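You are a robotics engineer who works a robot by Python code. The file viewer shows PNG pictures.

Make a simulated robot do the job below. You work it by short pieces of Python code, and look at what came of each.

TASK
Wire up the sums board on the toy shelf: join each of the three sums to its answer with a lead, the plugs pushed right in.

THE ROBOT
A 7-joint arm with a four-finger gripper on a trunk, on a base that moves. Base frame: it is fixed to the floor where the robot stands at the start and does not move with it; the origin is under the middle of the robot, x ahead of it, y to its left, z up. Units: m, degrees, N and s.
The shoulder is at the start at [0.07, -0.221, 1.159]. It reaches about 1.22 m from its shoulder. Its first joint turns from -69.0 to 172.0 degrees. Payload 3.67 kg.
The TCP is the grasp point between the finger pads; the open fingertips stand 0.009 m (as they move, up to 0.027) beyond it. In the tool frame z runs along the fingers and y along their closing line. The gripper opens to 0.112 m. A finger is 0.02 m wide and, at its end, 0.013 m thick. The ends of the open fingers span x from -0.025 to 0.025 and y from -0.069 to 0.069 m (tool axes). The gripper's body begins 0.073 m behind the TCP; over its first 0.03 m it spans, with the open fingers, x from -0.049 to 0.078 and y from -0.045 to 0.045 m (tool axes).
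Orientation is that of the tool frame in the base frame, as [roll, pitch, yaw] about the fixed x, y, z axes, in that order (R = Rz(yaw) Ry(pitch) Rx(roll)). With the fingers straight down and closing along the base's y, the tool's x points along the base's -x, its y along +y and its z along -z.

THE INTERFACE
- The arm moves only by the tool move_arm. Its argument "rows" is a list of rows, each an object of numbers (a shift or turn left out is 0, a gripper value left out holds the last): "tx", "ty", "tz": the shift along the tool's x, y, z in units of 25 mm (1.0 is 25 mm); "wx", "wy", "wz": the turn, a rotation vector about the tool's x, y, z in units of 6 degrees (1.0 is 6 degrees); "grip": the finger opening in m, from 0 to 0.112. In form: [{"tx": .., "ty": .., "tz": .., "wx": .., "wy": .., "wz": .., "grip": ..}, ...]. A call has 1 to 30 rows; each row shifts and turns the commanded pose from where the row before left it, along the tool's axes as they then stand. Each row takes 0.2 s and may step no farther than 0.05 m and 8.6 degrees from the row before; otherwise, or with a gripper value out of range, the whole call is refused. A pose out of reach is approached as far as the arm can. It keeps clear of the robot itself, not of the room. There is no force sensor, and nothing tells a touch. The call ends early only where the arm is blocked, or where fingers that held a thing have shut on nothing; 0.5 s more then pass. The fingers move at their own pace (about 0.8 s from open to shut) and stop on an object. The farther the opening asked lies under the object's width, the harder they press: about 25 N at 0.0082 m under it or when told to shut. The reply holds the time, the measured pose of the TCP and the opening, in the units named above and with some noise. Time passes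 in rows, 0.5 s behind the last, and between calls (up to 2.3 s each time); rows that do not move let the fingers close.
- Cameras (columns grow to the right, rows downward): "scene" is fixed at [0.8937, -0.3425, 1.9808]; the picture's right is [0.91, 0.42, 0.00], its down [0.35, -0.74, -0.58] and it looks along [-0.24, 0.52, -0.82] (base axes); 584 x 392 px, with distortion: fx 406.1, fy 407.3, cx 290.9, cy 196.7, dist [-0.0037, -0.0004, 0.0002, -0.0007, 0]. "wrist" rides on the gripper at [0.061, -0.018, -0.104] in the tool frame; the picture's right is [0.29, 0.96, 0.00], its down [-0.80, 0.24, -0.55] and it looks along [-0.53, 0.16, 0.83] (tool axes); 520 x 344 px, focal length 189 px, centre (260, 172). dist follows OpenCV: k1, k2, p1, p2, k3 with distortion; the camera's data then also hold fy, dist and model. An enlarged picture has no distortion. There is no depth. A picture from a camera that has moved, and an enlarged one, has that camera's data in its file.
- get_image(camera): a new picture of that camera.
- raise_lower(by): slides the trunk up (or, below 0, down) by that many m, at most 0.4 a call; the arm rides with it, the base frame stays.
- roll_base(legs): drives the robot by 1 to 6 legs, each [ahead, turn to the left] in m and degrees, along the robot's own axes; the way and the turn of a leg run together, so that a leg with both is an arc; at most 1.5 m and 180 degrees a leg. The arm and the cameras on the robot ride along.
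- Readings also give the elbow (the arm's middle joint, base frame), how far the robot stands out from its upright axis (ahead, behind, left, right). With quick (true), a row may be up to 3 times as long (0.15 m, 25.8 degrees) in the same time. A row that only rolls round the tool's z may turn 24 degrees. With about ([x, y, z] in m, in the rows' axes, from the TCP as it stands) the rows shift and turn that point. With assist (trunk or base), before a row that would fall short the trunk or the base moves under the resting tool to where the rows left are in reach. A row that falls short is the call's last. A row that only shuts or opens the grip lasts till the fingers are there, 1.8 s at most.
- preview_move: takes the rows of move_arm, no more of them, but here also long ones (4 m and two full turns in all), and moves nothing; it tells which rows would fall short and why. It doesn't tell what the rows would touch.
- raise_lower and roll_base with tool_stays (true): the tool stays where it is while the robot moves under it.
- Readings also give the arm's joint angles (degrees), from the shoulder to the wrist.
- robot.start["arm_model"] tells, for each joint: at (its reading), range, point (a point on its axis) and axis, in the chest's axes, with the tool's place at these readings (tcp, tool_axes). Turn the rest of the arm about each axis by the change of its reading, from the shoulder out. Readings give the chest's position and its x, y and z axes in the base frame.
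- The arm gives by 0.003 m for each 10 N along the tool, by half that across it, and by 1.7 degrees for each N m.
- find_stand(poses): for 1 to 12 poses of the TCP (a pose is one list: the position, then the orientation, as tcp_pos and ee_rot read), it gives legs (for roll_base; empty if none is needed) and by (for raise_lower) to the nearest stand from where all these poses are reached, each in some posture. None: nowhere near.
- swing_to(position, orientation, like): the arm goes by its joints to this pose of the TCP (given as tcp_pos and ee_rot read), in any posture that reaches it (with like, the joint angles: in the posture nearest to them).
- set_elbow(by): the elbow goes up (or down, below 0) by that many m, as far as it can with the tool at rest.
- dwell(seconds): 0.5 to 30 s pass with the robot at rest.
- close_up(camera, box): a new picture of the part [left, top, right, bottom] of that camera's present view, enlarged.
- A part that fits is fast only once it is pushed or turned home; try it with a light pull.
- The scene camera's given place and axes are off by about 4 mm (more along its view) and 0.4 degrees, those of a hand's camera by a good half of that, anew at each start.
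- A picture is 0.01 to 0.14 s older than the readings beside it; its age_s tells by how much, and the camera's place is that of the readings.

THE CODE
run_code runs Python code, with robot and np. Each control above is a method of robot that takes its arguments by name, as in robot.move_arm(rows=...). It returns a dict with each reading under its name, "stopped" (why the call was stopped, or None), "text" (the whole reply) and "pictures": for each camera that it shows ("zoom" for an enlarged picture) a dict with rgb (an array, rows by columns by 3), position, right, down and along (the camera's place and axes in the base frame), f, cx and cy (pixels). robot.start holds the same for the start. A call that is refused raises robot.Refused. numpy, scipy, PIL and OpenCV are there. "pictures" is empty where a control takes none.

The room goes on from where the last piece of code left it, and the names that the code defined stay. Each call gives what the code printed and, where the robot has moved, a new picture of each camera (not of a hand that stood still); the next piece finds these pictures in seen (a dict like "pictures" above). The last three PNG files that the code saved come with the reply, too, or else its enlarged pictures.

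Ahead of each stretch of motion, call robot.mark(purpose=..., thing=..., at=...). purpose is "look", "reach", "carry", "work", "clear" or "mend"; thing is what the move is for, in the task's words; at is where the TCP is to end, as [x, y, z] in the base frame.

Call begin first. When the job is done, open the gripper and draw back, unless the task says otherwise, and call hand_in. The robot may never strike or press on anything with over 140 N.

Request:
begin()

```text
The code runs in /workdir/runs/start0.
clock: 0.0
tcp_pos: [0.6751, -0.2887, 1.2852]
ee_rot: [180.0, 0.1, -180.0]
finger_gap: 0.1122
joint angles: [167.3, 2.0, -5.5, 99.7, -0.8, -67.5, -5.4]
elbow: [0.2206, -0.2446, 1.6593]
trunk travel left (down, up): [-0.607, 0.233]
robot x, y, heading: [-0.001, -0.0028, 0.1]
stands out: [0.727, 0.28, 0.3, 0.366]
chest position: [-0.0006, -0.0006, 1.1597]
chest axes: [[1.0, 0.0, -0.0001], [0.0, 1.0, 0.0003], [0.0001, -0.0003, 1.0]]
at 0 s; pictures: scene, wrist
```

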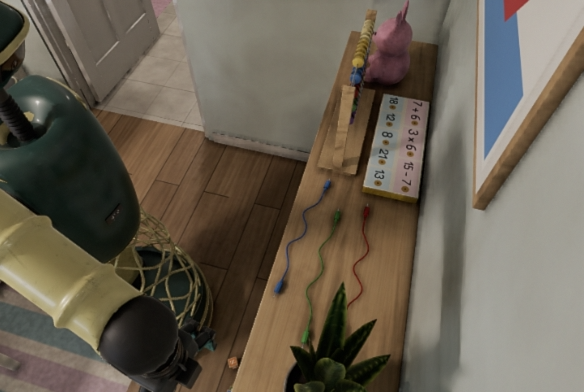

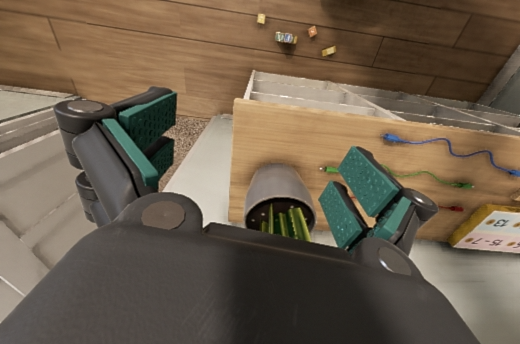

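```python
import json
print({k:v for k,v in robot.start.items() if k not in('pictures',)})
for c,p in robot.start['pictures'].items():
    print(c,{k:v for k,v in p.items() if k!='rgb'})
from PIL import Image
r=robot.close_up(camera='scene',box=[340,80,460,220])
Zb=r['pictures']['zoom']
print({k:v for k,v in Zb.items() if k!='rgb'},Zb['rgb'].shape)
r=robot.close_up(camera='scene',box=[250,170,420,360])
Zl=r['pictures']['zoom']
```

```text
{'stopped': None, 'text': 'clock: 0.0\ntcp_pos: [0.6751, -0.2887, 1.2852]\nee_rot: [180.0, 0.1, -180.0]\nfinger_gap: 0.1122\njoint angles: [167.3, 2.0, -5.5, 99.7, -0.8, -67.5, -5.4]\nelbow: [0.2206, -0.2446, 1.6593]\ntrunk travel left (down, up): [-0.607, 0.233]\nrobot x, y, heading: [-0.001, -0.0028, 0.1]\nstands out: [0.727, 0.28, 0.3, 0.366]\nchest position: [-0.0006, -0.0006, 1.1597]\nchest axes: [[1.0, 0.0, -0.0001], [0.0, 1.0, 0.0003], [0.0001, -0.0003, 1.0]]', 'clock': 0.0, 'tcp_pos': [0.6751, -0.2887, 1.2852], 'ee_rot': [180.0, 0.1, -180.0], 'finger_gap': 0.1122, 'joint angles': [167.3, 2.0, -5.5, 99.7, -0.8, -67.5, -5.4], 'elbow': [0.2206, -0.2446, 1.6593], 'trunk travel left (down, up)': [-0.607, 0.233], 'robot x, y, heading': [-0.001, -0.0028, 0.1], 'stands out': [0.727, 0.28, 0.3, 0.366], 'chest position': [-0.0006, -0.0006, 1.1597], 'chest axes': [[1.0, 0.0, -0.0001], [0.0, 1.0, 0.0003], [0.0001, -0.0003, 1.0]], 'arm_model': {'at': [167.27, 2.01, -5.46, 99.66, -0.82, -67.47, -5.44], 'range': [[-66.0, 170.0], [-23.0, 147.0], [-147.0, 147.0], [2.0, 144.0], [-164.0, 164.0], [-115.0, 115.0], [-172.0, 172.0]], 'point': [[0.0698, -0.1358, 0.0001], [0.0698, -0.2211, 0.0002], [0.1042, -0.2265, 0.1522], [0.2197, -0.2427, 0.499], [0.3749, -0.258, 0.4739], [0.675, -0.2868, 0.349], [0.6751, -0.2868, 0.294]], 'axis': [[0.0, -1.0, 0.0003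], [0.9755, -0.0001, -0.2202], [0.22, -0.0348, 0.9749], [0.1005, 0.9949, 0.0128], [0.9196, -0.088, -0.3829], [-0.0951, -0.9955, 0.0004], [0.0004, -0.0004, -1.0]], 'slides': [False, False, False, False, False, False, False], 'tcp': [0.6751, -0.2869, 0.1275], 'tool_axes': [[-1.0, 0.0003, -0.0004], [0.0003, 1.0, -0.0004], [0.0004, -0.0004, -1.0]]}}
scene {'position': array([ 0.8937, -0.3425,  1.9808]), 'right': array([0.9058, 0.4237, 0.    ]), 'down': array([ 0.346 , -0.7397, -0.5771]), 'along': array([-0.2445,  0.5228, -0.8166]), 'f': 406.1, 'cx': 290.9, 'cy': 196.7, 'fy': 407.3, 'dist': array([-0.0037, -0.0004,  0.0002, -0.0007,  0.    ]), 'model': 'radial', 'age_s': 0.107}
wrist {'position': array([ 0.6149, -0.3059,  1.3903]), 'right': array([-2.893e-01,  9.572e-01,  8.000e-04]), 'down': array([0.7963, 0.2402, 0.5551]), 'along': array([ 0.5311,  0.1613, -0.8317]), 'f': 189.3, 'cx': 260.0, 'cy': 172.0, 'age_s': 0.106}
{'position': array([ 0.8937, -0.3425,  1.9808]), 'right': array([0.9058, 0.4237, 0.    ]), 'down': array([ 0.346 , -0.7397, -0.5771]), 'along': array([-0.2445,  0.5228, -0.8166]), 'f': 1137.6, 'cx': -14.2, 'cy': 326.4, 'age_s': 0.107} (391, 584, 3)
at 0 s; pictures: 002_zoom.png, 003_zoom.png
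```

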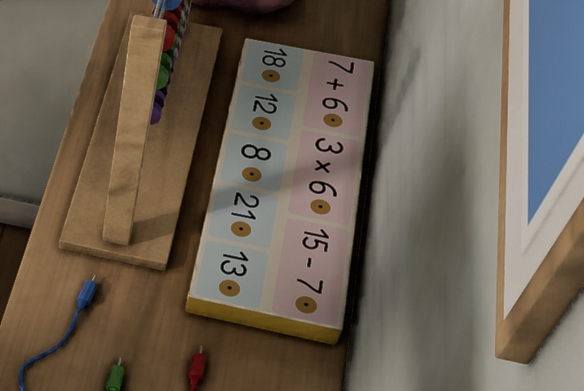

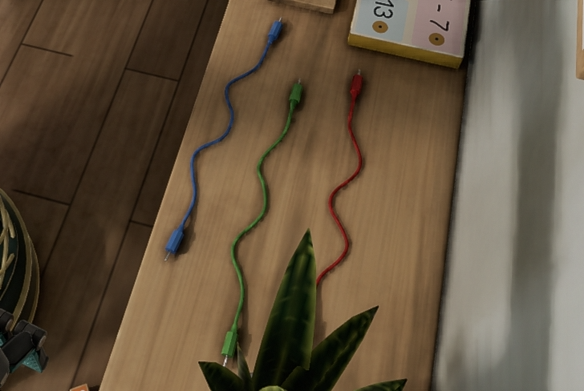

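```python
import cv2
def zoom(cam,box,name=None):
    r=robot.close_up(camera=cam,box=box)
    p=r['pictures']['zoom']
    if name: Image.fromarray(p['rgb']).save(name)
    return p
Z1=zoom('scene',[305,170,395,230],'z1.png')
Z2=zoom('scene',[260,275,380,355],'z2.png')
Z3=zoom('wrist',[310,110,520,260],'z3.png')
for Z in (Z1,Z2,Z3): print({k:v for k,v in Z.items() if k!='rgb'},Z['rgb'].shape)
```

```text
{'position': array([ 0.8937, -0.3425,  1.9808]), 'right': array([0.9058, 0.4237, 0.    ]), 'down': array([ 0.346 , -0.7397, -0.5771]), 'along': array([-0.2445,  0.5228, -0.8166]), 'f': 2632.7, 'cx': -91.6, 'cy': 174.3, 'age_s': 0.107} (391, 584, 3)
{'position': array([ 0.8937, -0.3425,  1.9808]), 'right': array([0.9058, 0.4237, 0.    ]), 'down': array([ 0.346 , -0.7397, -0.5771]), 'along': array([-0.2445,  0.5228, -0.8166]), 'f': 1973.2, 'cx': 150.2, 'cy': -377.7, 'age_s': 0.107} (391, 584, 3)
{'position': array([ 0.6149, -0.3059,  1.3903]), 'right': array([-2.893e-01,  9.572e-01,  8.000e-04]), 'down': array([0.7963, 0.2402, 0.5551]), 'along': array([ 0.5311,  0.1613, -0.8317]), 'f': 434.2, 'cx': -76.3, 'cy': 142.2, 'age_s': 0.106} (344, 520, 3)
at 0 s; pictures: z1.png, z2.png, z3.png
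```

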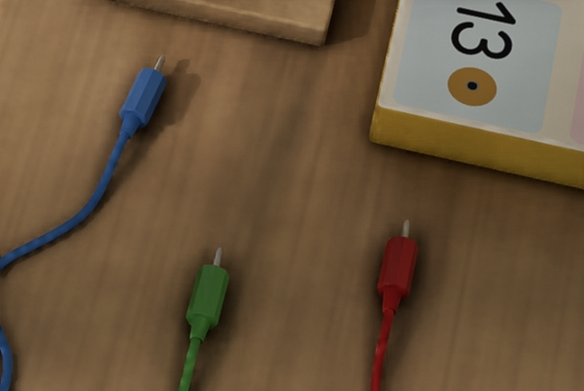

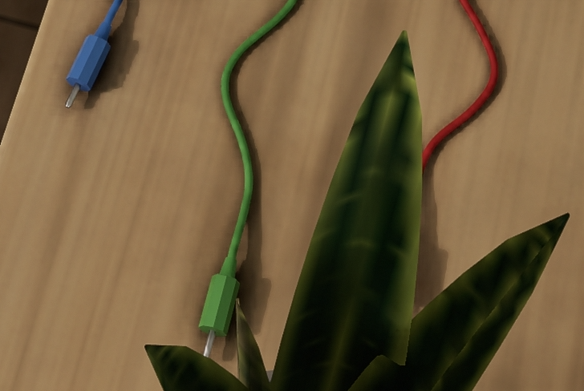

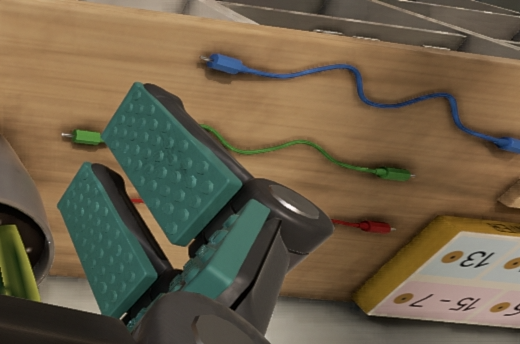

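```python
def ray(p,u,v):
    x=(u-p['cx'])/p['f']; y=(v-p['cy'])/p.get('fy',p['f'])
    d=np.array(p['along'])+x*np.array(p['right'])+y*np.array(p['down'])
    return np.array(p['position'],float), d/np.linalg.norm(d)
def tri(*obs):
    A=np.zeros((3,3));b=np.zeros(3);rs=[]
    for p,u,v in obs:
        o,d=ray(p,u,v);M=np.eye(3)-np.outer(d,d);A+=M;b+=M@o;rs.append((o,M))
    X=np.linalg.solve(A,b)
    return X,[round(float(np.linalg.norm(M@(X-o))),4) for o,M in rs]
def onz(p,u,v,z):
    o,d=ray(p,u,v); return o+d*(z-o[2])/d[2]
def proj(p,X):
    d=np.array(X)-p['position']; z=d@p['along']
    return np.stack([p['cx']+p['f']*(d@p['right'])/z, p['cy']+p.get('fy',p['f'])*(d@p['down'])/z],-1)
np.set_printoptions(precision=4,suppress=True)
print('green far tip',tri((Z1,219,248),(Z3,415,176)))
print('red far tip',tri((Z1,407,221),(Z3,397,229)))
print('blue near tip',tri((Z2,68,107),(Z3,201,58)))
print('green near body front',tri((Z2,213,331),(Z3,75,136)))
print('13',tri((Z1,472,86),(Z3,452,257)))
print('15-7',tri((Zb,306,304),(Z3,404,298)))
print('board corner top',tri((Z1,377,107),(Z3,458,232)))
print('board corner bottom',tri((Z1,371,141),(Z3,441,216)))
Z4=zoom('scene',[270,270,410,392],'z1.png')
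Z5=zoom('wrist',[210,140,370,250],'z2.png')
Z6=zoom('scene',[290,0,460,190],'z3.png')
```

```text
green far tip (array([0.7437, 0.3013, 1.0109]), [0.0011, 0.0011])
red far tip (array([0.8135, 0.3508, 1.0115]), [0.0022, 0.0022])
blue near tip (array([ 0.6932, -0.0143,  1.0116]), [0.0014, 0.0014])
green near body front (array([ 0.8061, -0.084 ,  1.0084]), [0.0017, 0.0017])
13 (array([0.8187, 0.4167, 1.0338]), [0.0013, 0.0013])
15-7 (array([0.8969, 0.4318, 1.0327]), [0.0015, 0.0015])
board corner top (array([0.7846, 0.3871, 1.0329]), [0.0002, 0.0002])
board corner bottom (array([0.7837, 0.3887, 1.0077]), [0.0025, 0.0025])
at 0 s; pictures: z1.png, z2.png, z3.png
```

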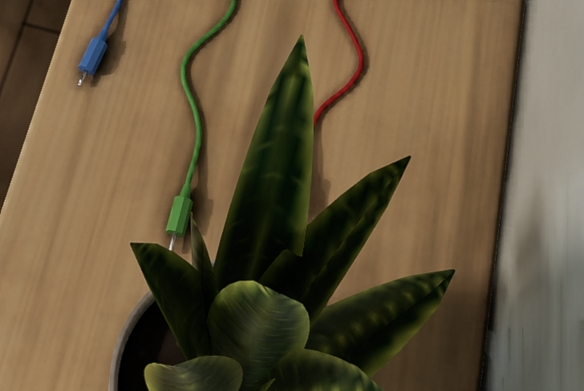

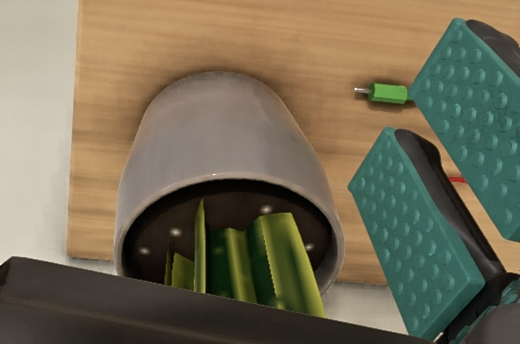

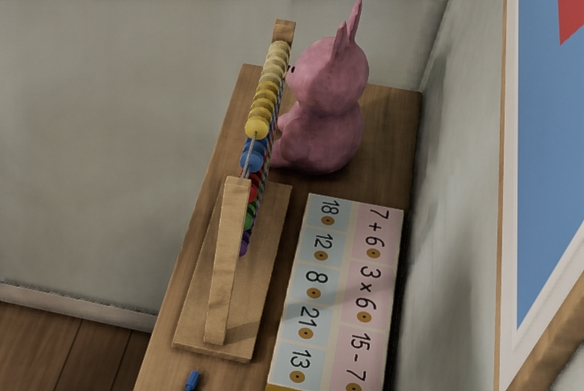

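```python
def ortho(p,z,x0,x1,y0,y1,res=0.001,grid=0.05):
    # picture: up = +x, left = +y
    ys=np.arange(y1,y0,-res); xs=np.arange(x1,x0,-res)
    Y,X=np.meshgrid(ys,xs)
    P=np.stack([X,Y,np.full_like(X,z)],-1)
    uv=proj(p,P).astype(np.float32)
    im=cv2.remap(p['rgb'],uv[...,0],uv[...,1],cv2.INTER_CUBIC).copy()
    if grid:
        ov=im.copy()
        for x in np.arange(np.ceil(x0/grid)*grid,x1,grid):
            r=int(round((x1-x)/res)); cv2.line(ov,(0,r),(im.shape[1],r),(255,255,255),1); cv2.putText(im,'%.2f'%x,(0,r-2),0,0.4,(255,255,0),1)
        for y in np.arange(np.ceil(y0/grid)*grid,y1,grid):
            c=int(round((y1-y)/res)); cv2.line(ov,(c,0),(c,im.shape[0]),(255,255,255),1); cv2.putText(im,'%.2f'%y,(c+2,12),0,0.4,(255,255,0),1)
        im=(0.75*im+0.25*ov).astype(np.uint8)
    return im
ZA=zoom('scene',[150,0,584,392])
Image.fromarray(ortho(ZA,1.005,0.5,1.1,-0.35,1.0,0.0012,0.1)).save('o1.png')
for n,(u,v) in {'7+6':(333,120),'3x6':(320,207),'15-7':(306,304),'18':(270.5,76),'12':(261,123),'8':(251,174),'21':(240,229),'13':(229,288)}.items():
    print(n,onz(Zb,u,v,1.033))
for u,v in [(246,39),(374,61),(342,329),(189,296)]: print('board',onz(Zb,u,v,1.033))
for u,v in [(59,243),(165,264),(222,28)]: print('abacus base',onz(Zb,u,v,1.015))
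print('post foot',onz(Zb,104,240,1.015),onz(Zb,128,244,1.015))
for z in (1.15,1.2,1.25,1.3): print(z,onz(Zb,133,16,z),onz(Zb,166,21,z),onz(Z6,285,21,z))
for n,p,pts in [('blue far',Z1,[(162,56),(153,72),(135,118),(127,138)]),('green far',Z1,[(219,248),(215,268),(202,320),(196,340)]),('red far',Z1,[(407,221),(404,239),(393,290),(389,312)]),('blue near',Z2,[(68,107),(79,86),(97,39),(107,21)]),('green near',Z2,[(207,357),(213,332),(226,277),(231,257)])]:
    P=[onz(p,u,v,1.011) for u,v in pts]
    print(n,P,[round(np.linalg.norm(q-P[0]),4) for q in P])
```

```text
7+6 [0.8527 0.7044 1.033 ]
3x6 [0.8753 0.5663 1.033 ]
15-7 [0.898  0.4304 1.033 ]
18 [0.7645 0.7456 1.033 ]
12 [0.7778 0.6639 1.033 ]
8 [0.7915 0.5814 1.033 ]
21 [0.8051 0.4986 1.033 ]
13 [0.8193 0.4165 1.033 ]
board [0.7175 0.7972 1.033 ]
board [0.8713 0.8249 1.033 ]
board [0.9399 0.4151 1.033 ]
board [0.7849 0.3889 1.033 ]
abacus base [0.6298 0.4113 1.015 ]
abacus base [0.7451 0.4328 1.015 ]
abacus base [0.68   0.8259 1.015 ]
post foot [0.6729 0.4361 1.015 ] [0.6988 0.442  1.015 ]
1.15 [0.6143 0.64   1.15  ] [0.6502 0.6475 1.15  ] [0.5584 1.0833 1.15  ]
1.2 [0.6311 0.5808 1.2   ] [0.6649 0.588  1.2   ] [0.5786 0.9975 1.2   ]
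1.25 [0.6479 0.5217 1.25  ] [0.6795 0.5284 1.25  ] [0.5988 0.9117 1.25  ]
1.3 [0.6647 0.4626 1.3   ] [0.6942 0.4688 1.3   ] [0.6189 0.8259 1.3   ]
blue far [array([0.6818, 0.3896, 1.011 ]), array([0.6815, 0.3791, 1.011 ]), array([0.684, 0.351, 1.011]), array([0.685 , 0.3389, 1.011 ])] [np.float64(0.0), np.float64(0.0105), np.float64(0.0387), np.float64(0.0508)]
green far [array([0.7447, 0.3004, 1.011 ]), array([0.7469, 0.2898, 1.011 ]), array([0.7516, 0.2622, 1.011 ]), array([0.753 , 0.2516, 1.011 ])] [np.float64(0.0), np.float64(0.0109), np.float64(0.0388), np.float64(0.0495)]
red far [array([0.8153, 0.3494, 1.011 ]), array([0.8173, 0.3397, 1.011 ]), array([0.8216, 0.3121, 1.011 ]), array([0.8238, 0.3005, 1.011 ])] [np.float64(0.0), np.float64(0.0099), np.float64(0.0379), np.float64(0.0496)]
blue near [array([ 0.6941, -0.0152,  1.011 ]), array([ 0.6942, -0.0027,  1.011 ]), array([0.6913, 0.0245, 1.011 ]), array([0.6917, 0.0358, 1.011 ])] [np.float64(0.0), np.float64(0.0125), np.float64(0.0398), np.float64(0.0511)]
green near [array([ 0.8095, -0.0984,  1.011 ]), array([ 0.8073, -0.0866,  1.011 ]), array([ 0.8024, -0.06  ,  1.011 ]), array([ 0.8007, -0.0501,  1.011 ])] [np.float64(0.0), np.float64(0.012), np.float64(0.0391), np.float64(0.0492)]
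at 0 s; pictures: o1.png
```

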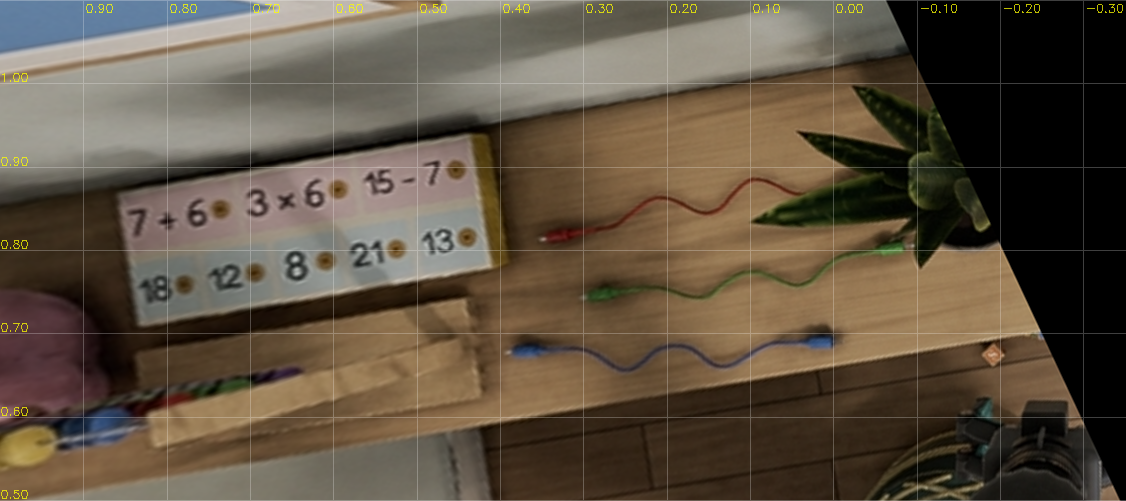

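```python
th=np.radians(9.45); ED=np.array([np.cos(th),np.sin(th),0]); ES=np.array([-np.sin(th),np.cos(th),0]); EZ=np.array([0,0,1.])
def dsz(P): P=np.array(P); return np.stack([P@ED,P@ES,P@EZ],-1)
def W(d,s,z): return d*ED+s*ES+z*EZ
Z7=zoom('scene',[380,120,560,260],'z1.png')
Z8=zoom('scene',[40,240,270,392],'z2.png')
Z9=zoom('wrist',[290,130,470,270])
Z10=zoom('wrist',[40,70,240,240])
Image.fromarray(np.hstack([Z10['rgb'],Z9['rgb']])).save('z3.png')
```

```text
at 0 s; pictures: z1.png, z2.png, z3.png
```

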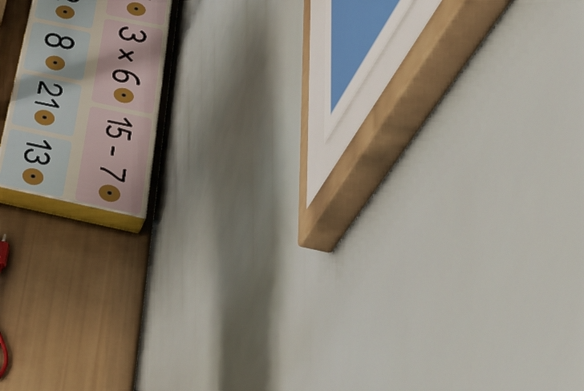

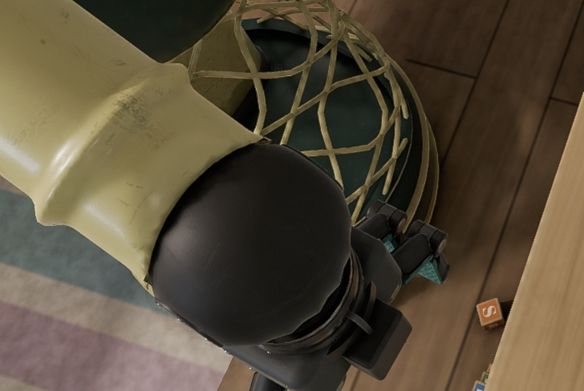

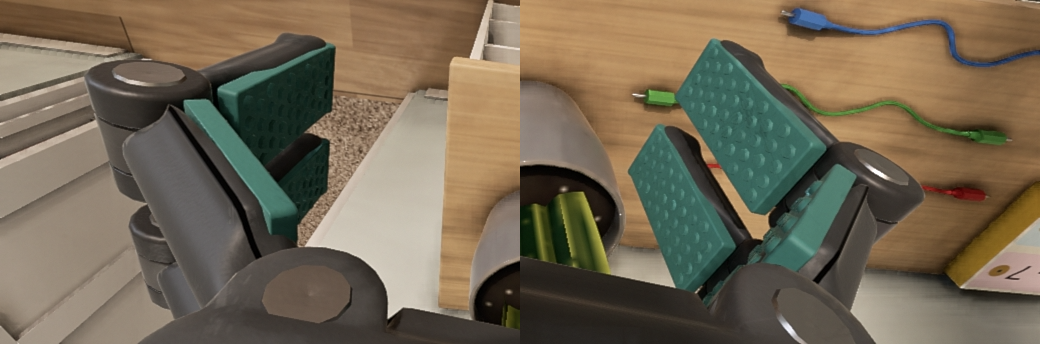

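```python
from scipy.spatial.transform import Rotation as Rot, Slerp
def pose(r): return np.array(r['tcp_pos'],float), Rot.from_euler('xyz',r['ee_rot'],degrees=True).as_matrix()
p0,R0=pose(robot.start)
def onplane(p,u,v,n,c):
    o,d=ray(p,u,v); return o+d*(c-o@n)/(d@n)
def tool_plane(p,u,v,ax,val,pp,RR):
    n=RR[:,ax]; X=onplane(p,u,v,n,n@pp+val); return RR.T@(X-pp)
print('right near pad',[tool_plane(Z9,u-520,v,1,0.056,p0,R0) for u,v in [(714,40),(677,94),(757,213),(815,148)]])
print('right far pad',[tool_plane(Z9,u-520,v,1,0.056,p0,R0) for u,v in [(660,126),(628,172),(686,291),(729,247)]])
print('left near pad',[tool_plane(Z10,u,v,1,-0.056,p0,R0) for u,v in [(334,45),(333,108),(240,93)]])
print('shelf back',[dsz(onz(Z7,u,v,1.004)) for u,v in [(131,388),(150,235)]], 'band',[dsz(onz(Z7,u,v,1.004)) for u,v in [(137,388),(157,235),(183,5)]])
for dw in (1.01,1.015,1.02,1.03):
    B=onplane(Z7,331,251,ED,dw); F=onz(Z7,300,246,B[2]); print(dw,dsz(B),dsz(F))
print('shelf front',dsz(onz(Z8,584,107,1.004)),dsz(onz(Z8,486,390,1.004)))
# overlay on the hand
im=cv2.resize(Z8['rgb'],None,fx=2,fy=2,interpolation=cv2.INTER_CUBIC); im=np.clip((im/255.)**0.6*255,0,255).astype(np.uint8)
for z,rr in [(-0.2215,0.05),(-0.165,0.04),(-0.13,0.04)]:
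    a=np.linspace(0,2*np.pi,60); P=np.stack([rr*np.cos(a),rr*np.sin(a),0*a+z],1)@R0.T+p0
    cv2.polylines(im,[(proj(Z8,P)*2).astype(np.int32)],False,(255,0,0),1)
for z in (-0.073,-0.103):
    P=np.array([[-.049,-.045,z],[.078,-.045,z],[.078,.045,z],[-.049,.045,z]])@R0.T+p0
    cv2.polylines(im,[(proj(Z8,P)*2).astype(np.int32)],True,(0,255,0),1)
P=np.array([[-.025,.056,.009],[.025,.056,.009],[.025,.069,.009],[-.025,.069,.009]])@R0.T+p0
cv2.polylines(im,[(proj(Z8,P)*2).astype(np.int32)],True,(0,255,255),1)
Image.fromarray(im).save('z2.png')
for z in (-0.12,-0.14,-0.16): print(z,[tool_plane(Z8,u,v,2,z,p0,R0) for u,v in [(403,313),(367,369),(345,358),(378,303)]])
```

```text
right near pad [array([0.026 , 0.056 , 0.0055]), array([0.0076, 0.056 , 0.0067]), array([ 0.0084,  0.056 , -0.0392]), array([ 0.026 ,  0.056 , -0.0392])]
right far pad [array([-0.0032,  0.056 ,  0.0054]), array([-0.0233,  0.056 ,  0.0067]), array([-0.0192,  0.056 , -0.0389]), array([-0.002 ,  0.056 , -0.0396])]
left near pad [array([ 0.0256, -0.056 ,  0.0092]), array([ 0.0059, -0.056 ,  0.0114]), array([ 0.0263, -0.056 , -0.0369])]
shelf back [array([1.0065, 0.0733, 1.004 ]), array([1.0075, 0.2562, 1.004 ])] band [array([1.012 , 0.0748, 1.004 ]), array([1.0145, 0.2582, 1.004 ]), array([1.0148, 0.608 , 1.004 ])]
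1.01 [ 1.01   -0.0931  1.4847] [ 0.9943 -0.0942  1.4847]
1.015 [ 1.015  -0.0825  1.4713] [ 0.9989 -0.0837  1.4713]
1.02 [ 1.02   -0.0719  1.4578] [ 1.0035 -0.0731  1.4578]
1.03 [ 1.03   -0.0507  1.431 ] [ 1.0126 -0.0519  1.431 ]
shelf front [ 0.6592 -0.0889  1.004 ] [ 0.6554 -0.3619  1.004 ]
-0.12 [array([-0.0496,  0.0149, -0.12  ]), array([-0.0476, -0.0163, -0.12  ]), array([-0.0343, -0.0167, -0.12  ]), array([-0.0347,  0.0136, -0.12  ])]
-0.14 [array([-0.0555,  0.0125, -0.14  ]), array([-0.0536, -0.0176, -0.14  ]), array([-0.0408, -0.018 , -0.14  ]), array([-0.0411,  0.0112, -0.14  ])]
-0.16 [array([-0.0614,  0.0101, -0.16  ]), array([-0.0596, -0.0189, -0.16  ]), array([-0.0472, -0.0193, -0.16  ]), array([-0.0476,  0.0089, -0.16  ])]
at 0 s; pictures: z2.png
```

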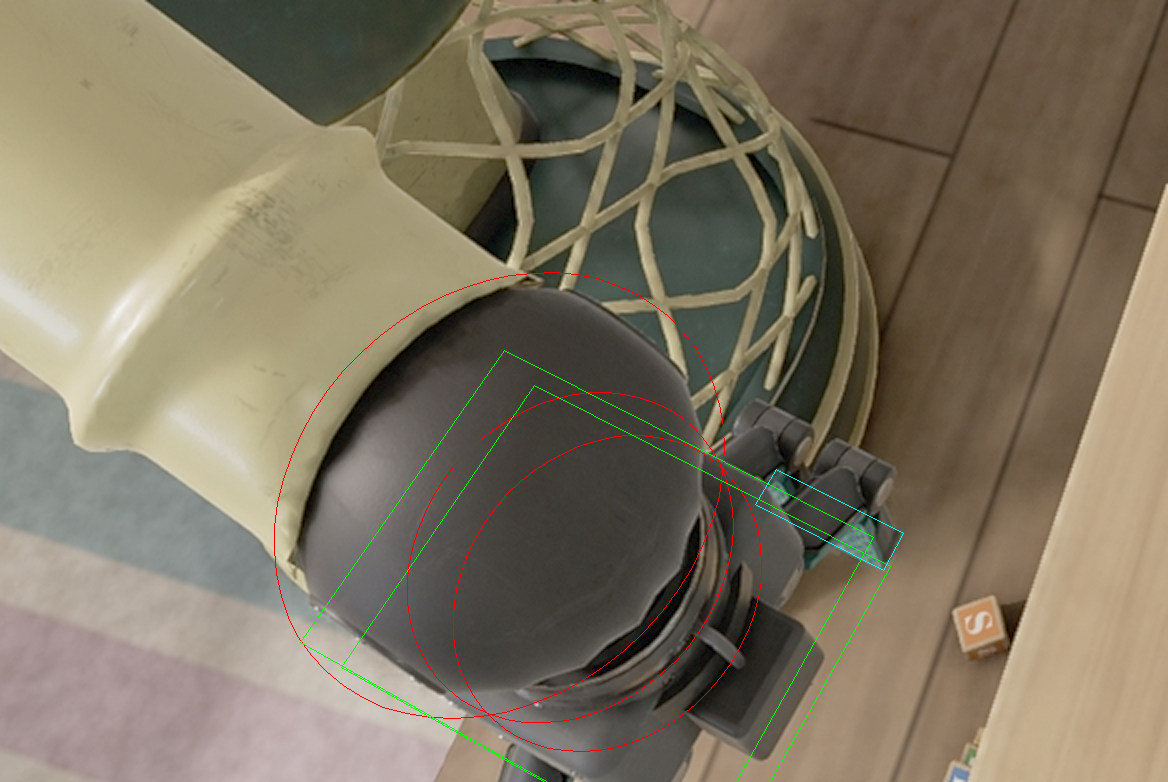

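```python
from scipy.optimize import least_squares
AM=robot.start['arm_model']; Q0=np.array(AM['at']); PT=np.array(AM['point']); AX=np.array(AM['axis']); AX/=np.linalg.norm(AX,axis=1)[:,None]
RG=np.array(AM['range']); T0=np.array(AM['tcp']); TA=np.array(AM['tool_axes']).T
def rod(a,t):
    K=np.array([[0,-a[2],a[1]],[a[2],0,-a[0]],[-a[1],a[0],0]]); return np.eye(3)+np.sin(t)*K+(1-np.cos(t))*K@K
def fk(q,cp=np.zeros(3),cR=np.eye(3)):
    R=cR.copy();t=cp.copy();pts=[];axs=[]
    for i in range(7):
        pts.append(R@PT[i]+t);axs.append(R@AX[i])
        Ri=rod(AX[i],np.radians(q[i]-Q0[i])); t=t+R@(PT[i]-Ri@PT[i]); R=R@Ri
    return R@T0+t,R@TA,np.array(pts),np.array(axs)
def ik(p,R,q,cp,cR,it=30):
    q=np.array(q,float)
    for k in range(it):
        pp,RR,pts,axs=fk(q,cp,cR)
        e=np.r_[p-pp,0.3*Rot.from_matrix(R@RR.T).as_rotvec()]
        if np.linalg.norm(e)<2e-4: break
        J=np.vstack([np.cross(axs,pp-pts).T,0.3*axs.T])
        for _ in range(2):
            dq=J.T@np.linalg.solve(J@J.T+1e-4*np.eye(6),e)
            bad=((q>=RG[:,1]-1e-6)&(dq>0))|((q<=RG[:,0]+1e-6)&(dq<0))
            if not bad.any(): break
            J[:,bad]=0
        dq=np.degrees(dq); dq*=min(1,15/abs(dq).max())
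        q=np.clip(q+dq,RG[:,0],RG[:,1])
    return q,np.linalg.norm(e),pts
AL=np.radians(20)
def Rplug(pdir,hdir,a=None):
    a=AL if a is None else a
    z=np.cos(a)*pdir-np.sin(a)*hdir; x=np.sin(a)*pdir+np.cos(a)*hdir
    return np.stack([x,np.cross(z,x),z],1)
def hdir(deg): return np.cos(np.radians(deg))*ED+np.sin(np.radians(deg))*ES
TIP=np.array([-0.0094,0,0.0538])
def at_tip(X,R,tip=None): return X-R@(TIP if tip is None else tip),R
def boxdist(P,lo,hi):
    P=dsz(P); return np.linalg.norm(np.maximum(0,np.maximum(lo-P,P-hi)),axis=-1)
ABL,ABH=np.array([0.73,0.315,1.0]),np.array([0.768,0.69,1.325])
Gf=lambda d,s,z=1.011: at_tip(W(d,s,z),Rplug(ES,EZ)); Gn=lambda d,s,z=1.011: at_tip(W(d,s,z),Rplug(-ES,EZ))
In=lambda d,s,h,z=1.022: at_tip(W(d,s,z),Rplug(-EZ,hdir(h)))
seq=[('Gf',Gf(.862,.21)),('3x6',In(.956,.416,115)),('m',In(.88,.1,180,1.12)),('Gn',Gn(.9,.03)),('m',In(.88,.2,250,1.12)),('18',In(.876,.611,270)),('m',In(.88,.2,250,1.12)),('m',In(.85,.1,160,1.12)),('Gf',Gf(.784,.174)),('15-7',In(.956,.278,115)),('m',In(.88,.1,180,1.12)),('Gn',Gn(.82,-.1)),('m',In(.88,.2,250,1.12)),('8',In(.876,.445,270)),('m',In(.88,.2,250,1.12)),('m',In(.85,.1,160,1.12)),('Gf',Gf(.737,.272)),('13',In(.876,.278,90)),('m',In(.88,.1,180,1.12)),('Gn',Gn(.7,-.08)),('m',In(.88,.2,250,1.12)),('7+6',In(.956,.556,245))]
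def sim(bx,by,hd,cz,verbose=False,qs=None):
    cp=np.array([bx,by,cz]); cR=rod(EZ,np.radians(hd))
    p,R=In(.8,.0,170,1.15)
    q=np.array([140,10,-5,100,0,-50,0.]) if qs is None else qs
    q,e,_=ik(p,R,q,cp,cR,80); worst=0;cl=9;mg=999
    for n,(p2,R2) in seq:
        sl=Slerp([0,1],Rot.from_matrix([R,R2]))
        for t in np.linspace(0,1,6)[1:]:
            q,e,pts=ik(p+(p2-p)*t,sl(t).as_matrix(),q,cp,cR); worst=max(worst,e)
            c=boxdist(np.linspace(pts[4],pts[5],15),ABL,ABH).min()-0.055; cl=min(cl,c)
            mg=min(mg,np.minimum(q-RG[:,0],RG[:,1]-q).min())
        p,R=p2,R2
        if verbose: print(n,q.round(0),round(e,4),round(c,3),dsz(pts[3]).round(2))
    return round(worst,4),round(cl,3),round(mg,1)
for cz in (1.16,1.28,1.38):
  for d,s,hd in [(0.25,0.0,0),(0.28,0.1,40),(0.25,0.2,60),(0.25,0.25,55),(0.2,0.2,80),(0.2,0.3,90),(0.1,0.3,90),(0.25,0.45,10)]:
    b=W(d,s,0); print(cz,d,s,hd,sim(b[0],b[1],hd,cz))
```

```text
1.16 0.25 0.0 0 (np.float64(0.177), np.float64(0.007), np.float64(0.0))
1.16 0.28 0.1 40 (np.float64(0.0677), np.float64(0.002), np.float64(0.0))
1.16 0.25 0.2 60 (np.float64(0.1084), np.float64(-0.055), np.float64(0.0))
1.16 0.25 0.25 55 (np.float64(0.145), np.float64(-0.055), np.float64(0.0))
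1.16 0.2 0.2 80 (np.float64(0.0866), np.float64(-0.055), np.float64(0.0))
1.16 0.2 0.3 90 (np.float64(0.0537), np.float64(-0.055), np.float64(0.0))
1.16 0.1 0.3 90 (np.float64(0.0085), np.float64(-0.055), np.float64(0.0))
1.16 0.25 0.45 10 (np.float64(0.0002), np.float64(-0.008), np.float64(0.0))
1.28 0.25 0.0 0 (np.float64(0.1908), np.float64(0.007), np.float64(0.0))
1.28 0.28 0.1 40 (np.float64(0.0403), np.float64(-0.01), np.float64(0.0))
1.28 0.25 0.2 60 (np.float64(0.0699), np.float64(-0.055), np.float64(0.0))
1.28 0.25 0.25 55 (np.float64(0.0682), np.float64(-0.055), np.float64(0.0))
1.28 0.2 0.2 80 (np.float64(0.052), np.float64(-0.055), np.float64(0.0))
1.28 0.2 0.3 90 (np.float64(0.0231), np.float64(-0.005), np.float64(0.0))
1.28 0.1 0.3 90 (np.float64(0.0002), np.float64(-0.055), np.float64(0.0))
1.28 0.25 0.45 10 (np.float64(0.0002), np.float64(-0.002), np.float64(0.0))
1.38 0.25 0.0 0 (np.float64(0.1776), np.float64(0.007), np.float64(0.0))
1.38 0.28 0.1 40 (np.float64(0.1557), np.float64(0.007), np.float64(0.0))
1.38 0.25 0.2 60 (np.float64(0.0742), np.float64(-0.055), np.float64(0.0))
1.38 0.25 0.25 55 (np.float64(0.1643), np.float64(-0.054), np.float64(0.0))
1.38 0.2 0.2 80 (np.float64(0.0472), np.float64(0.003), np.float64(0.0))
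1.38 0.2 0.3 90 (np.float64(0.1111), np.float64(-0.049), np.float64(0.0))
1.38 0.1 0.3 90 (np.float64(0.0579), np.float64(-0.055), np.float64(0.0))
1.38 0.25 0.45 10 (np.float64(0.1948), np.float64(0.001), np.float64(0.0))
at 0 s; pictures: none, as the robot has not moved
```

```python
def eul(R): return Rot.from_matrix(R).as_euler('xyz',degrees=True)
r=robot.preview_move(rows=[{'ty':8,'wz':5}]); print(r)
r=robot.find_stand(poses=[[float(v) for v in np.r_[p,eul(R)]] for n,(p,R) in seq if n!='m']); print(r)
def ik_up(p,R,q,cp,cR):
    def f(q):
        pp,RR,pts,axs=fk(q,cp,cR)
        m=np.minimum(q-RG[:,0],RG[:,1]-q)
        return np.r_[100*(p-pp),30*Rot.from_matrix(R@RR.T).as_rotvec(),0.3*(cp[2]+0.8-pts[3][2]),0.01*np.maximum(0,15-m)]
    s=least_squares(f,np.clip(q,RG[:,0]+.1,RG[:,1]-.1),bounds=(RG[:,0],RG[:,1]),max_nfev=60)
    pp,RR,pts,axs=fk(s.x,cp,cR); return s.x,np.linalg.norm(s.fun[:6])/100,pts
def sim2(bx,by,hd,cz,verbose=False):
    cp=np.array([bx,by,cz]); cR=rod(EZ,np.radians(hd)); worst=0;cl=9;mg=999
    q=np.array([140,10,-5,100,0,-50,0.]); q,e,_=ik_up(*In(.8,.0,120,1.15),q,cp,cR)
    for n,(p,R) in seq:
        q,e,pts=ik_up(p,R,q,cp,cR); worst=max(worst,e)
        c=boxdist(np.linspace(pts[4],pts[5],15),ABL,ABH).min()-0.055; cl=min(cl,c); mg=min(mg,np.minimum(q-RG[:,0],RG[:,1]-q).min())
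        if verbose: print(n,q.round(0),round(e,4),round(c,3),dsz(pts[3]).round(2))
    return '%.4f %.3f %.1f'%(worst,cl,mg)
for cz in (1.25,1.38):
  for d,s,hd in [(0.28,0.1,40),(0.25,0.2,60),(0.25,0.3,55),(0.25,0.4,60),(0.2,0.3,90),(0.25,0.45,10)]:
    b=W(d,s,0); print(cz,d,s,hd,sim2(b[0],b[1],hd,cz))
```

```text
{'stopped': None, 'text': 'every row is in reach', 'every row is in reach': '', 'pictures': {}}
{'stopped': None, 'text': 'legs: [[0.0, 80.5], [0.4562, 0.0], [0.0, -80.5]]\nby: 0.0', 'legs': [[0.0, 80.5], [0.4562, 0.0], [0.0, -80.5]], 'by': 0.0, 'pictures': {}}
1.25 0.28 0.1 40 0.0465 0.034 0.0
1.25 0.25 0.2 60 0.0823 -0.055 0.0
1.25 0.25 0.3 55 0.0815 -0.055 0.0
1.25 0.25 0.4 60 0.0640 -0.045 0.0
1.25 0.2 0.3 90 0.0333 -0.046 0.0
1.25 0.25 0.45 10 0.0002 0.016 3.1
1.38 0.28 0.1 40 0.0198 0.040 0.0
1.38 0.25 0.2 60 0.0742 0.008 0.0
1.38 0.25 0.3 55 0.0634 0.043 0.0
1.38 0.25 0.4 60 0.0340 0.048 0.0
1.38 0.2 0.3 90 0.0010 0.032 0.0
1.38 0.25 0.45 10 0.0001 0.035 7.7
at 0 s; pictures: scene, wrist
```

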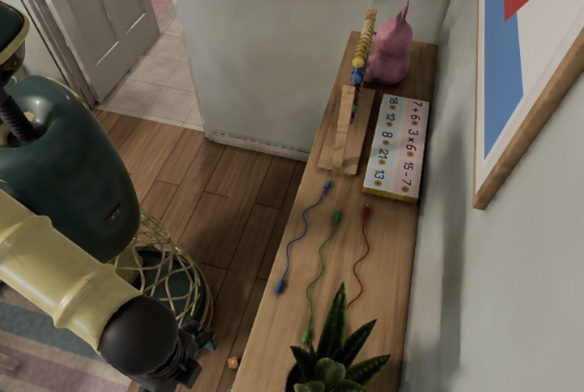

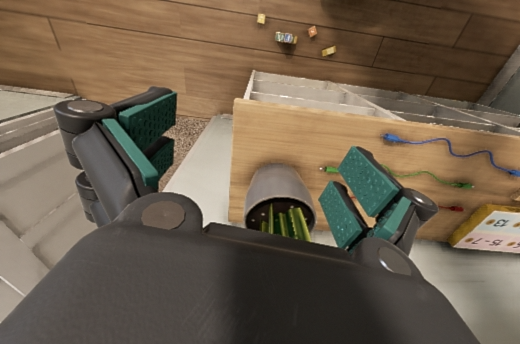

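```python
for d,s,hd,cz in [(0.25,0.45,10,1.38),(0.25,0.3,55,1.38)]:
    b=W(d,s,0); print(cz,d,s,hd,sim2(b[0],b[1],hd,cz,True))
S0=robot.start['pictures']['scene']
print('left wall foot',[dsz(onz(S0,u,v,0)) for u,v in [(207,137),(305,161)]])
W0=robot.start['pictures']['wrist']
print('blocks',[dsz(onz(W0,u,v,0.02)) for u,v in [(261,18),(286,38),(313,32),(329,51)]])
```

```text
Gf [121.  36.  -4. 106.  49. -65.  18.] 0.0001 0.318 [ 0.7  -0.08  1.57]
3x6 [130.  -9.  25. 106. -57. -40. 138.] 0.0 0.066 [0.73 0.33 1.69]
m [ 153.   13.  -12.  132. -120.   -1.  103.] 0.0 0.166 [0.58 0.11 1.82]
Gn [117.  -4.   2. 109. -82. -71.  -8.] 0.0 0.053 [0.8  0.28 1.58]
m [151.  29.   1. 124. -14. -22. -72.] 0.0 0.176 [ 0.58 -0.02  1.76]
18 [132.  -9.  26. 111.  20. -15. -86.] 0.0 0.037 [0.72 0.33 1.7 ]
m [ 148.    8.  -12.  124.   44.  -29. -123.] 0.0 0.176 [0.62 0.15 1.8 ]
m [153.   6. -11. 136.  41.   5. -34.] 0.0 0.132 [0.59 0.17 1.83]
Gf [122.  30. -18. 112.  55. -73.   4.] 0.0 0.33 [ 0.72 -0.04  1.59]
15-7 [134.  -8.  10. 113. 127.  27. -52.] 0.0 0.064 [0.71 0.31 1.71]
m [153.  12. -12. 132. -48.   0.  31.] 0.0 0.166 [0.58 0.11 1.82]
Gn [119.   8.  -4. 119. -99. -70.   1.] 0.0 0.113 [0.79 0.16 1.59]
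m [150.  24.  -2. 124.   1. -22. -85.] 0.0 0.176 [0.59 0.02 1.78]
8 [ 135.   -2.   12.  119.   45.  -19. -123.] 0.0 0.036 [0.71 0.26 1.72]
m [ 148.    8.  -12.  124.   44.  -29. -124.] 0.0 0.176 [0.62 0.16 1.8 ]
m [153.   6. -11. 136.  41.   5. -34.] 0.0 0.132 [0.59 0.17 1.83]
Gf [122.  27. -13. 124.  63. -65.  -4.] 0.0 0.243 [ 0.73 -0.01  1.59]
13 [136.  -8.  12. 117. 134.  32. -33.] 0.0 0.035 [0.71 0.31 1.72]
m [153.  13. -12. 132. -32.   0.  15.] 0.0 0.166 [0.58 0.11 1.82]
Gn [ 117.    8.   -4.  133. -103.  -73.   17.] 0.0 0.087 [0.8  0.16 1.59]
m [ 149.   10.  -10.  124.   39.  -27. -119.] 0.0 0.176 [0.62 0.14 1.8 ]
7+6 [132.  -9.  20. 109.  30. -11. -75.] 0.0 0.065 [0.72 0.32 1.7 ]
1.38 0.25 0.45 10 0.0001 0.035 7.7
Gf [155.  58. -62. 123.  61. -68.  -5.] 0.0 0.318 [ 0.87 -0.04  1.6 ]
3x6 [137.   8.  -8. 120. 133.  27. -36.] 0.0 0.075 [0.78 0.42 1.73]
m [149.  11. -64. 144. -81.  28.  71.] 0.0378 0.18 [0.74 0.3  1.8 ]
Gn [116.  14. -26. 125. -70. -51.   2.] 0.0 0.079 [0.88 0.43 1.57]
m [ 156.   15.  -58.  142. -105.   34.   26.] 0.0 0.175 [0.73 0.24 1.82]
18 [138.   6.  -6. 124. -92.  16.  41.] 0.0 0.043 [0.76 0.42 1.74]
m [ 156.   15.  -58.  142. -105.   34.   26.] 0.0 0.175 [0.73 0.24 1.82]
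m [ 164.   18.  -55.  144. -153.    0.  162.] 0.0634 0.157 [0.7  0.17 1.84]
Gf [ 137.   55.  -62.  128. -115.   82.  160.] 0.0 0.311 [0.91 0.02 1.57]
15-7 [141.  16. -19. 129. -69. -21. 153.] 0.0 0.08 [0.8  0.33 1.74]
m [149.  11. -64. 144. -81.  28.  71.] 0.0378 0.18 [0.74 0.3  1.8 ]
Gn [ 129.   45.  -30.  135. -102.  -73.   19.] 0.0 0.113 [0.93 0.14 1.58]
m [ 156.   15.  -58.  142. -105.   34.   26.] 0.0 0.175 [0.73 0.24 1.82]
8 [143.  17. -21. 134. -85.  19.  15.] 0.0 0.049 [0.8  0.32 1.75]
m [ 156.   15.  -58.  142. -105.   34.   26.] 0.0 0.175 [0.73 0.24 1.82]
m [ 164.   18.  -55.  144. -153.    0.  162.] 0.0634 0.157 [0.7  0.17 1.84]
Gf [ 155.   62.  -63.  138. -112.   60.  157.] 0.0 0.244 [ 0.87 -0.06  1.57]
13 [140.  10. -19. 133. -43. -20. 157.] 0.0 0.046 [0.78 0.37 1.75]
m [149.  11. -64. 144. -81.  28.  71.] 0.0378 0.18 [0.74 0.3  1.8 ]
Gn [ 124.   57.  -21.  144. -106.  -88.   33.] 0.0158 0.085 [0.94 0.06 1.51]
m [ 47. 129. 112. 142. -79. -43. -11.] 0.0002 0.176 [ 0.61 -0.25  1.6 ]
7+6 [ 115.   68.   47.  124. -106.  -53.   40.] 0.0002 0.09 [0.94 0.01 1.45]
1.38 0.25 0.3 55 0.0634 0.043 0.0
left wall foot [array([-0.2206,  1.1809,  0.    ]), array([0.4603, 1.1552, 0.    ])]
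blocks [array([ 0.4267, -0.4126,  0.02  ]), array([ 0.4991, -0.2539,  0.02  ]), array([ 0.4508, -0.1037,  0.02  ]), array([0.529 , 0.0195, 0.02  ])]
at 0 s; pictures: none, as the robot has not moved
```

```python
AL=np.radians(25)
def tip_for(a,pc=-0.023,hc=-0.0058,zt=0.027):
    p=np.array([np.sin(a),0,np.cos(a)]);h=np.array([np.cos(a),0,-np.sin(a)])
    return np.array([-0.025,0,zt])+(-pc+0.0115)*p-hc*h
TIP=tip_for(AL);print(TIP)
seq=[('Gf',Gf(.862,.21)),('3x6',In(.956,.416,110)),('m',In(.88,.2,180,1.12)),('Gn',Gn(.9,.08)),('m',In(.9,.15,190,1.15)),('m',In(.88,.35,100,1.15)),('18',In(.876,.611,55)),('Gf',Gf(.784,.174)),('15-7',In(.956,.278,110)),('m',In(.88,.1,180,1.12)),('Gn',Gn(.82,-.05)),('m',In(.88,.1,190,1.15)),('m',In(.88,.3,100,1.15)),('8',In(.876,.445,60)),('Gf',Gf(.737,.272)),('13',In(.876,.278,60)),('m',In(.88,.1,180,1.12)),('Gn',Gn(.72,-.05)),('m',In(.88,.1,190,1.15)),('7+6',In(.956,.556,105))]
def sim2(bx,by,hd,cz,verbose=False):
    cp=np.array([bx,by,cz]); cR=rod(EZ,np.radians(hd)); worst=0;cl=9;mg=999;j6=999
    q=np.array([140,10,-5,100,0,-50,60.]); q,e,_=ik_up(*In(.8,.0,100,1.15),q,cp,cR)
    for n,(p,R) in seq:
        q,e,pts=ik_up(p,R,q,cp,cR); worst=max(worst,e); j6=min(j6,abs(q[5]))
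        c=boxdist(np.linspace(pts[4],pts[5],15),ABL,ABH).min()-0.055; cl=min(cl,c); mg=min(mg,np.minimum(q-RG[:,0],RG[:,1]-q).min())
        if verbose: print(n,q.round(0),round(e,4),round(c,3),dsz(pts[3]).round(2))
    return '%.4f cl %.3f mg %.1f j6 %.0f'%(worst,cl,mg,j6)
for cz in (1.27,1.38):
  for d,s,hd in [(0.1,0.3,40),(0.1,0.3,70),(0.15,0.35,30),(0.15,0.35,50),(0.1,0.4,50),(0.05,0.35,90),(0.2,0.35,25),(0.05,0.25,80)]:
    b=W(d,s,0); print(cz,d,s,hd,sim2(b[0],b[1],hd,cz))
b=W(.1,.3,0); print(sim2(b[0],b[1],70,1.38,True))
```

```text
[-0.0052  0.      0.0558]
1.27 0.1 0.3 40 0.0828 cl -0.009 mg 0.0 j6 9
1.27 0.1 0.3 70 0.0001 cl -0.055 mg 4.9 j6 1
1.27 0.15 0.35 30 0.0739 cl 0.001 mg 0.0 j6 8
1.27 0.15 0.35 50 0.0001 cl -0.055 mg 2.3 j6 2
1.27 0.1 0.4 50 0.0001 cl -0.055 mg 9.0 j6 1
1.27 0.05 0.35 90 0.0024 cl -0.055 mg 0.0 j6 7
1.27 0.2 0.35 25 0.0516 cl 0.017 mg 0.0 j6 6
1.27 0.05 0.25 80 0.0001 cl -0.048 mg 8.5 j6 7
1.38 0.1 0.3 40 0.0001 cl 0.019 mg 9.3 j6 6
1.38 0.1 0.3 70 0.0001 cl 0.026 mg 5.6 j6 18
1.38 0.15 0.35 30 0.0874 cl 0.026 mg 0.0 j6 7
1.38 0.15 0.35 50 0.0179 cl 0.054 mg 0.0 j6 15
1.38 0.1 0.4 50 0.0000 cl 0.028 mg 11.1 j6 12
1.38 0.05 0.35 90 0.0514 cl -0.055 mg 0.0 j6 17
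1.38 0.2 0.35 25 0.0001 cl 0.041 mg 0.0 j6 5
1.38 0.05 0.25 80 0.0001 cl -0.002 mg 0.7 j6 19
Gf [156.  60. -77. 106.  67. -82.   5.] 0.0 0.238 [0.79 0.11 1.58]
3x6 [128.  11. -36. 106.  -7. -28. 104.] 0.0 0.042 [0.64 0.56 1.67]
m [156.  20. -66. 137. -56.  19.  55.] 0.0 0.068 [0.61 0.33 1.81]
Gn [129.  40. -34. 111. -74. -61. -11.] 0.0 0.044 [0.79 0.36 1.6 ]
m [156.  21. -76. 133. -83.  28.  66.] 0.0 0.146 [0.62 0.32 1.81]
m [154.  19. -34. 119. -38. -42. 134.] 0.0 0.062 [0.61 0.37 1.8 ]
18 [123.  12. -22.  87.   4. -60. 158.] 0.0 0.058 [0.65 0.58 1.63]
Gf [156.  61. -85. 113.  65. -85.  -4.] 0.0 0.25 [0.78 0.1  1.58]
15-7 [130.  17. -45. 113.  -1. -18.  89.] 0.0 0.051 [0.67 0.51 1.67]
m [156.  25. -79. 134. -71.  27.  60.] 0.0 0.16 [0.64 0.3  1.79]
Gn [129.  42. -47. 121. -89. -49.   2.] 0.0001 0.026 [0.8  0.33 1.59]
m [156.  23. -83. 133. -85.  33.  62.] 0.0 0.189 [0.63 0.3  1.8 ]
m [155.  19. -39. 121. -39. -38. 130.] 0.0 0.062 [0.61 0.36 1.81]
8 [134.  24. -25. 102. -14. -49. 157.] 0.0 0.073 [0.7  0.46 1.68]
Gf [ 133.   53.  -66.  125. -102.   90.  166.] 0.0 0.135 [0.81 0.23 1.56]
13 [144.  34. -37. 110. -27. -43. 156.] 0.0 0.082 [0.73 0.34 1.7 ]
m [156.  25. -79. 134. -71.  27.  60.] 0.0 0.16 [0.64 0.3  1.79]
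Gn [ 146.   53.  -51.  133. -103.  -66.   14.] 0.0 0.061 [0.79 0.2  1.61]
m [156.  23. -83. 133. -85.  33.  62.] 0.0 0.189 [0.63 0.3  1.8 ]
7+6 [129.  20. -16.  93. -33. -47. 136.] 0.0 0.059 [0.69 0.51 1.66]
0.0001 cl 0.026 mg 5.6 j6 18
at 0 s; pictures: none, as the robot has not moved
```

```python
CMD=[p0.copy(),R0.copy()]; LOG=[]
def rows_for(path,grip=None):
    p,R=CMD; rows=[]
    for i,(p2,R2) in enumerate(path):
        t=R.T@(p2-p)/0.025; w=np.degrees(Rot.from_matrix(R.T@R2).as_rotvec())/6
        row=dict(zip(['tx','ty','tz','wx','wy','wz'],[float(v) for v in np.r_[t,w]]))
        g=grip(i,len(path)) if callable(grip) else grip
        if g is not None: row['grip']=float(g)
        rows.append(row); p,R=p2,R2
    return rows
def sample(f,v=0.035,w=7.5,nmin=2):
    ts=np.linspace(0,1,201); P=[f(t) for t in ts]
    c=np.r_[0,np.cumsum([max(np.linalg.norm(a[0]-b[0])/v,np.degrees(Rot.from_matrix(a[1].T@b[1]).magnitude())/w)+1e-9 for a,b in zip(P,P[1:])])]
    n=nmin
    while True:
        k=np.arange(n); sp=np.minimum(1,np.minimum((k+1)/2.5,(n-k)/3.))
        if sp.sum()>=c[-1]: break
        n+=1
    return [f(np.interp(u,c,ts)) for u in np.cumsum(sp)/sp.sum()*c[-1]]
def show(r):
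    p,R=pose(r)
    print('stopped',r['stopped'],'| tcp dsz',dsz(p),'err mm',(dsz(p-CMD[0])*1000).round(1),'rot err',dsz(np.degrees(Rot.from_matrix(R@CMD[1].T).as_rotvec())).round(2),'gap',r['finger_gap'])
    print(' q',r['joint angles'],'elbow',dsz(r['elbow']).round(3),'chest',r['chest position'],'t',r['clock'])
def run(path,grip=None):
    global LAST
    for i in range(0,len(path),30):
        part=path[i:i+30]
        r=robot.move_arm(rows=rows_for(part,grip)); CMD[0],CMD[1]=part[-1]; LAST=r; LOG.append(r)
        if r['stopped']: print(r['text']); break
    show(r); return r
def bez(pts,t):
    pts=[np.array(p,float) for p in pts]
    while len(pts)>1: pts=[a+(b-a)*t for a,b in zip(pts,pts[1:])]
    return pts[0]
def curve(p2,R2,via=(),pt=np.zeros(3),rt=lambda t:t,start=None):
    p,R=CMD if start is None else start
    sl=Slerp([0,1],Rot.from_matrix([R,R2])); pts=[p+R@pt,*via,p2+R2@pt]
    def f(t):
        Rt=sl(float(np.clip(rt(t),0,1))).as_matrix(); return bez(pts,t)-Rt@pt,Rt
    return f
def mark(purpose,thing,p): robot.mark(purpose=purpose,thing=thing,at=[round(float(v),4) for v in p])
WR=np.array([0,0,-0.2215])
Rh=Rplug(hdir(95),EZ,np.radians(48)); ph=W(0.80,0.10,1.17)
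path=sample(curve(ph,Rh,via=[W(0.64,-0.15,1.47)],pt=WR),v=0.045)
for p,R in path[::2]: print(dsz(p),dsz(p+R@WR))
print(robot.preview_move(rows=rows_for(path))['text'])
# base legs
def drive(legs,n=10):
    x,y,h=0,0,0;out=[]
    for a,t in legs:
        for k in range(n):
            hm=np.radians(h+t/n/2); x+=a/n*np.cos(hm); y+=a/n*np.sin(hm); h+=t/n; out.append((x,y,h))
    return np.array(out)
for legs in ([[0.0,80],[0.33,0],[0.11,-45]],[[0.08,95],[0.2,-10],[0.18,-50]],[[0.05,108],[0.42,-73]]):
    o=drive(legs); print(legs,dsz([o[-1,0],o[-1,1],0]),o[-1,2])
    q=Q0.copy()
    for x,y,h in o[::4]:
        q,e,pts=ik_up(ph,Rh,q,np.array([x,y,1.37]),rod(EZ,np.radians(h))); print('  ',q.round(0),round(e,4),dsz(pts[3]).round(2))
```

```text
[ 0.6166 -0.3786  1.2831] [ 0.6195 -0.3821  1.5046]
[ 0.6126 -0.3019  1.2731] [ 0.6285 -0.3232  1.493 ]
[ 0.6179 -0.217   1.2602] [ 0.645  -0.2607  1.4757]
[ 0.6354 -0.1341  1.2452] [ 0.669  -0.2024  1.4532]
[ 0.6662 -0.0558  1.2275] [ 0.701  -0.1493  1.4252]
[0.7108 0.0147 1.2068] [ 0.7408 -0.1029  1.3921]
[0.7678 0.0746 1.183 ] [ 0.7875 -0.064   1.3546]
[0.8  0.1  1.17] [ 0.8129 -0.0476  1.3346]
every row is in reach
[[0.0, 80], [0.33, 0], [0.11, -45]] [0.1816 0.3909 0.    ] 35.0
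   [130.  -8.  13.  88.  53. -49.  59.] 0.0 [ 0.48 -0.15  1.67]
   [140.  14. -16. 108.  64. -48.  42.] 0.0 [ 0.54 -0.09  1.73]
   [155.  31. -58. 117.  66. -55.  30.] 0.0 [ 0.58 -0.    1.75]
   [156.  35. -82. 120.  66. -68.  17.] 0.0 [0.63 0.14 1.74]
   [156.  40. -97. 120.  62. -77.   7.] 0.0 [0.7  0.23 1.71]
   [ 156.   43. -102.  118.   57.  -81.    1.] 0.0 [0.75 0.26 1.7 ]
   [156.  34. -79. 121.  51. -70.   8.] 0.0 [0.7  0.18 1.74]
   [155.  28. -56. 122.  46. -60.  16.] 0.0 [0.66 0.1  1.77]
[[0.08, 95], [0.2, -10], [0.18, -50]] [0.1997 0.3756 0.    ] 35.0
   [131.  -8.  11.  91.  56. -49.  56.] 0.0 [ 0.49 -0.14  1.68]
   [146.  19. -25. 116.  66. -47.  35.] 0.0 [ 0.58 -0.08  1.75]
   [156.  34. -85. 124.  70. -68.  16.] 0.0 [0.64 0.14 1.74]
   [ 156.   42. -102.  121.   69.  -79.    9.] 0.0 [0.68 0.23 1.7 ]
   [ 157.   44. -105.  119.   65.  -81.    5.] 0.0 [0.71 0.26 1.69]
   [ 156.   43. -102.  119.   61.  -80.    3.] 0.0 [0.73 0.25 1.7 ]
   [156.  33. -79. 122.  54. -69.   8.] 0.0 [0.7  0.17 1.75]
   [155.  27. -56. 125.  48. -59.  15.] 0.0 [0.67 0.09 1.77]
[[0.05, 108], [0.42, -73]] [0.2146 0.3768 0.    ] 35.000000000000014
   [131.  -8.   9.  91.  58. -50.  55.] 0.0 [ 0.49 -0.13  1.68]
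   [148.  23. -33. 117.  65. -48.  35.] 0.0 [ 0.58 -0.07  1.75]
   [ 156.   43. -101.  118.   72.  -78.   15.] 0.0 [0.64 0.21 1.7 ]
   [156.  42. -98. 116.  65. -78.  11.] 0.0 [0.66 0.22 1.7 ]
   [156.  31. -72. 122.  54. -66.  13.] 0.0 [0.67 0.14 1.75]
at 0 s; pictures: scene, wrist
```

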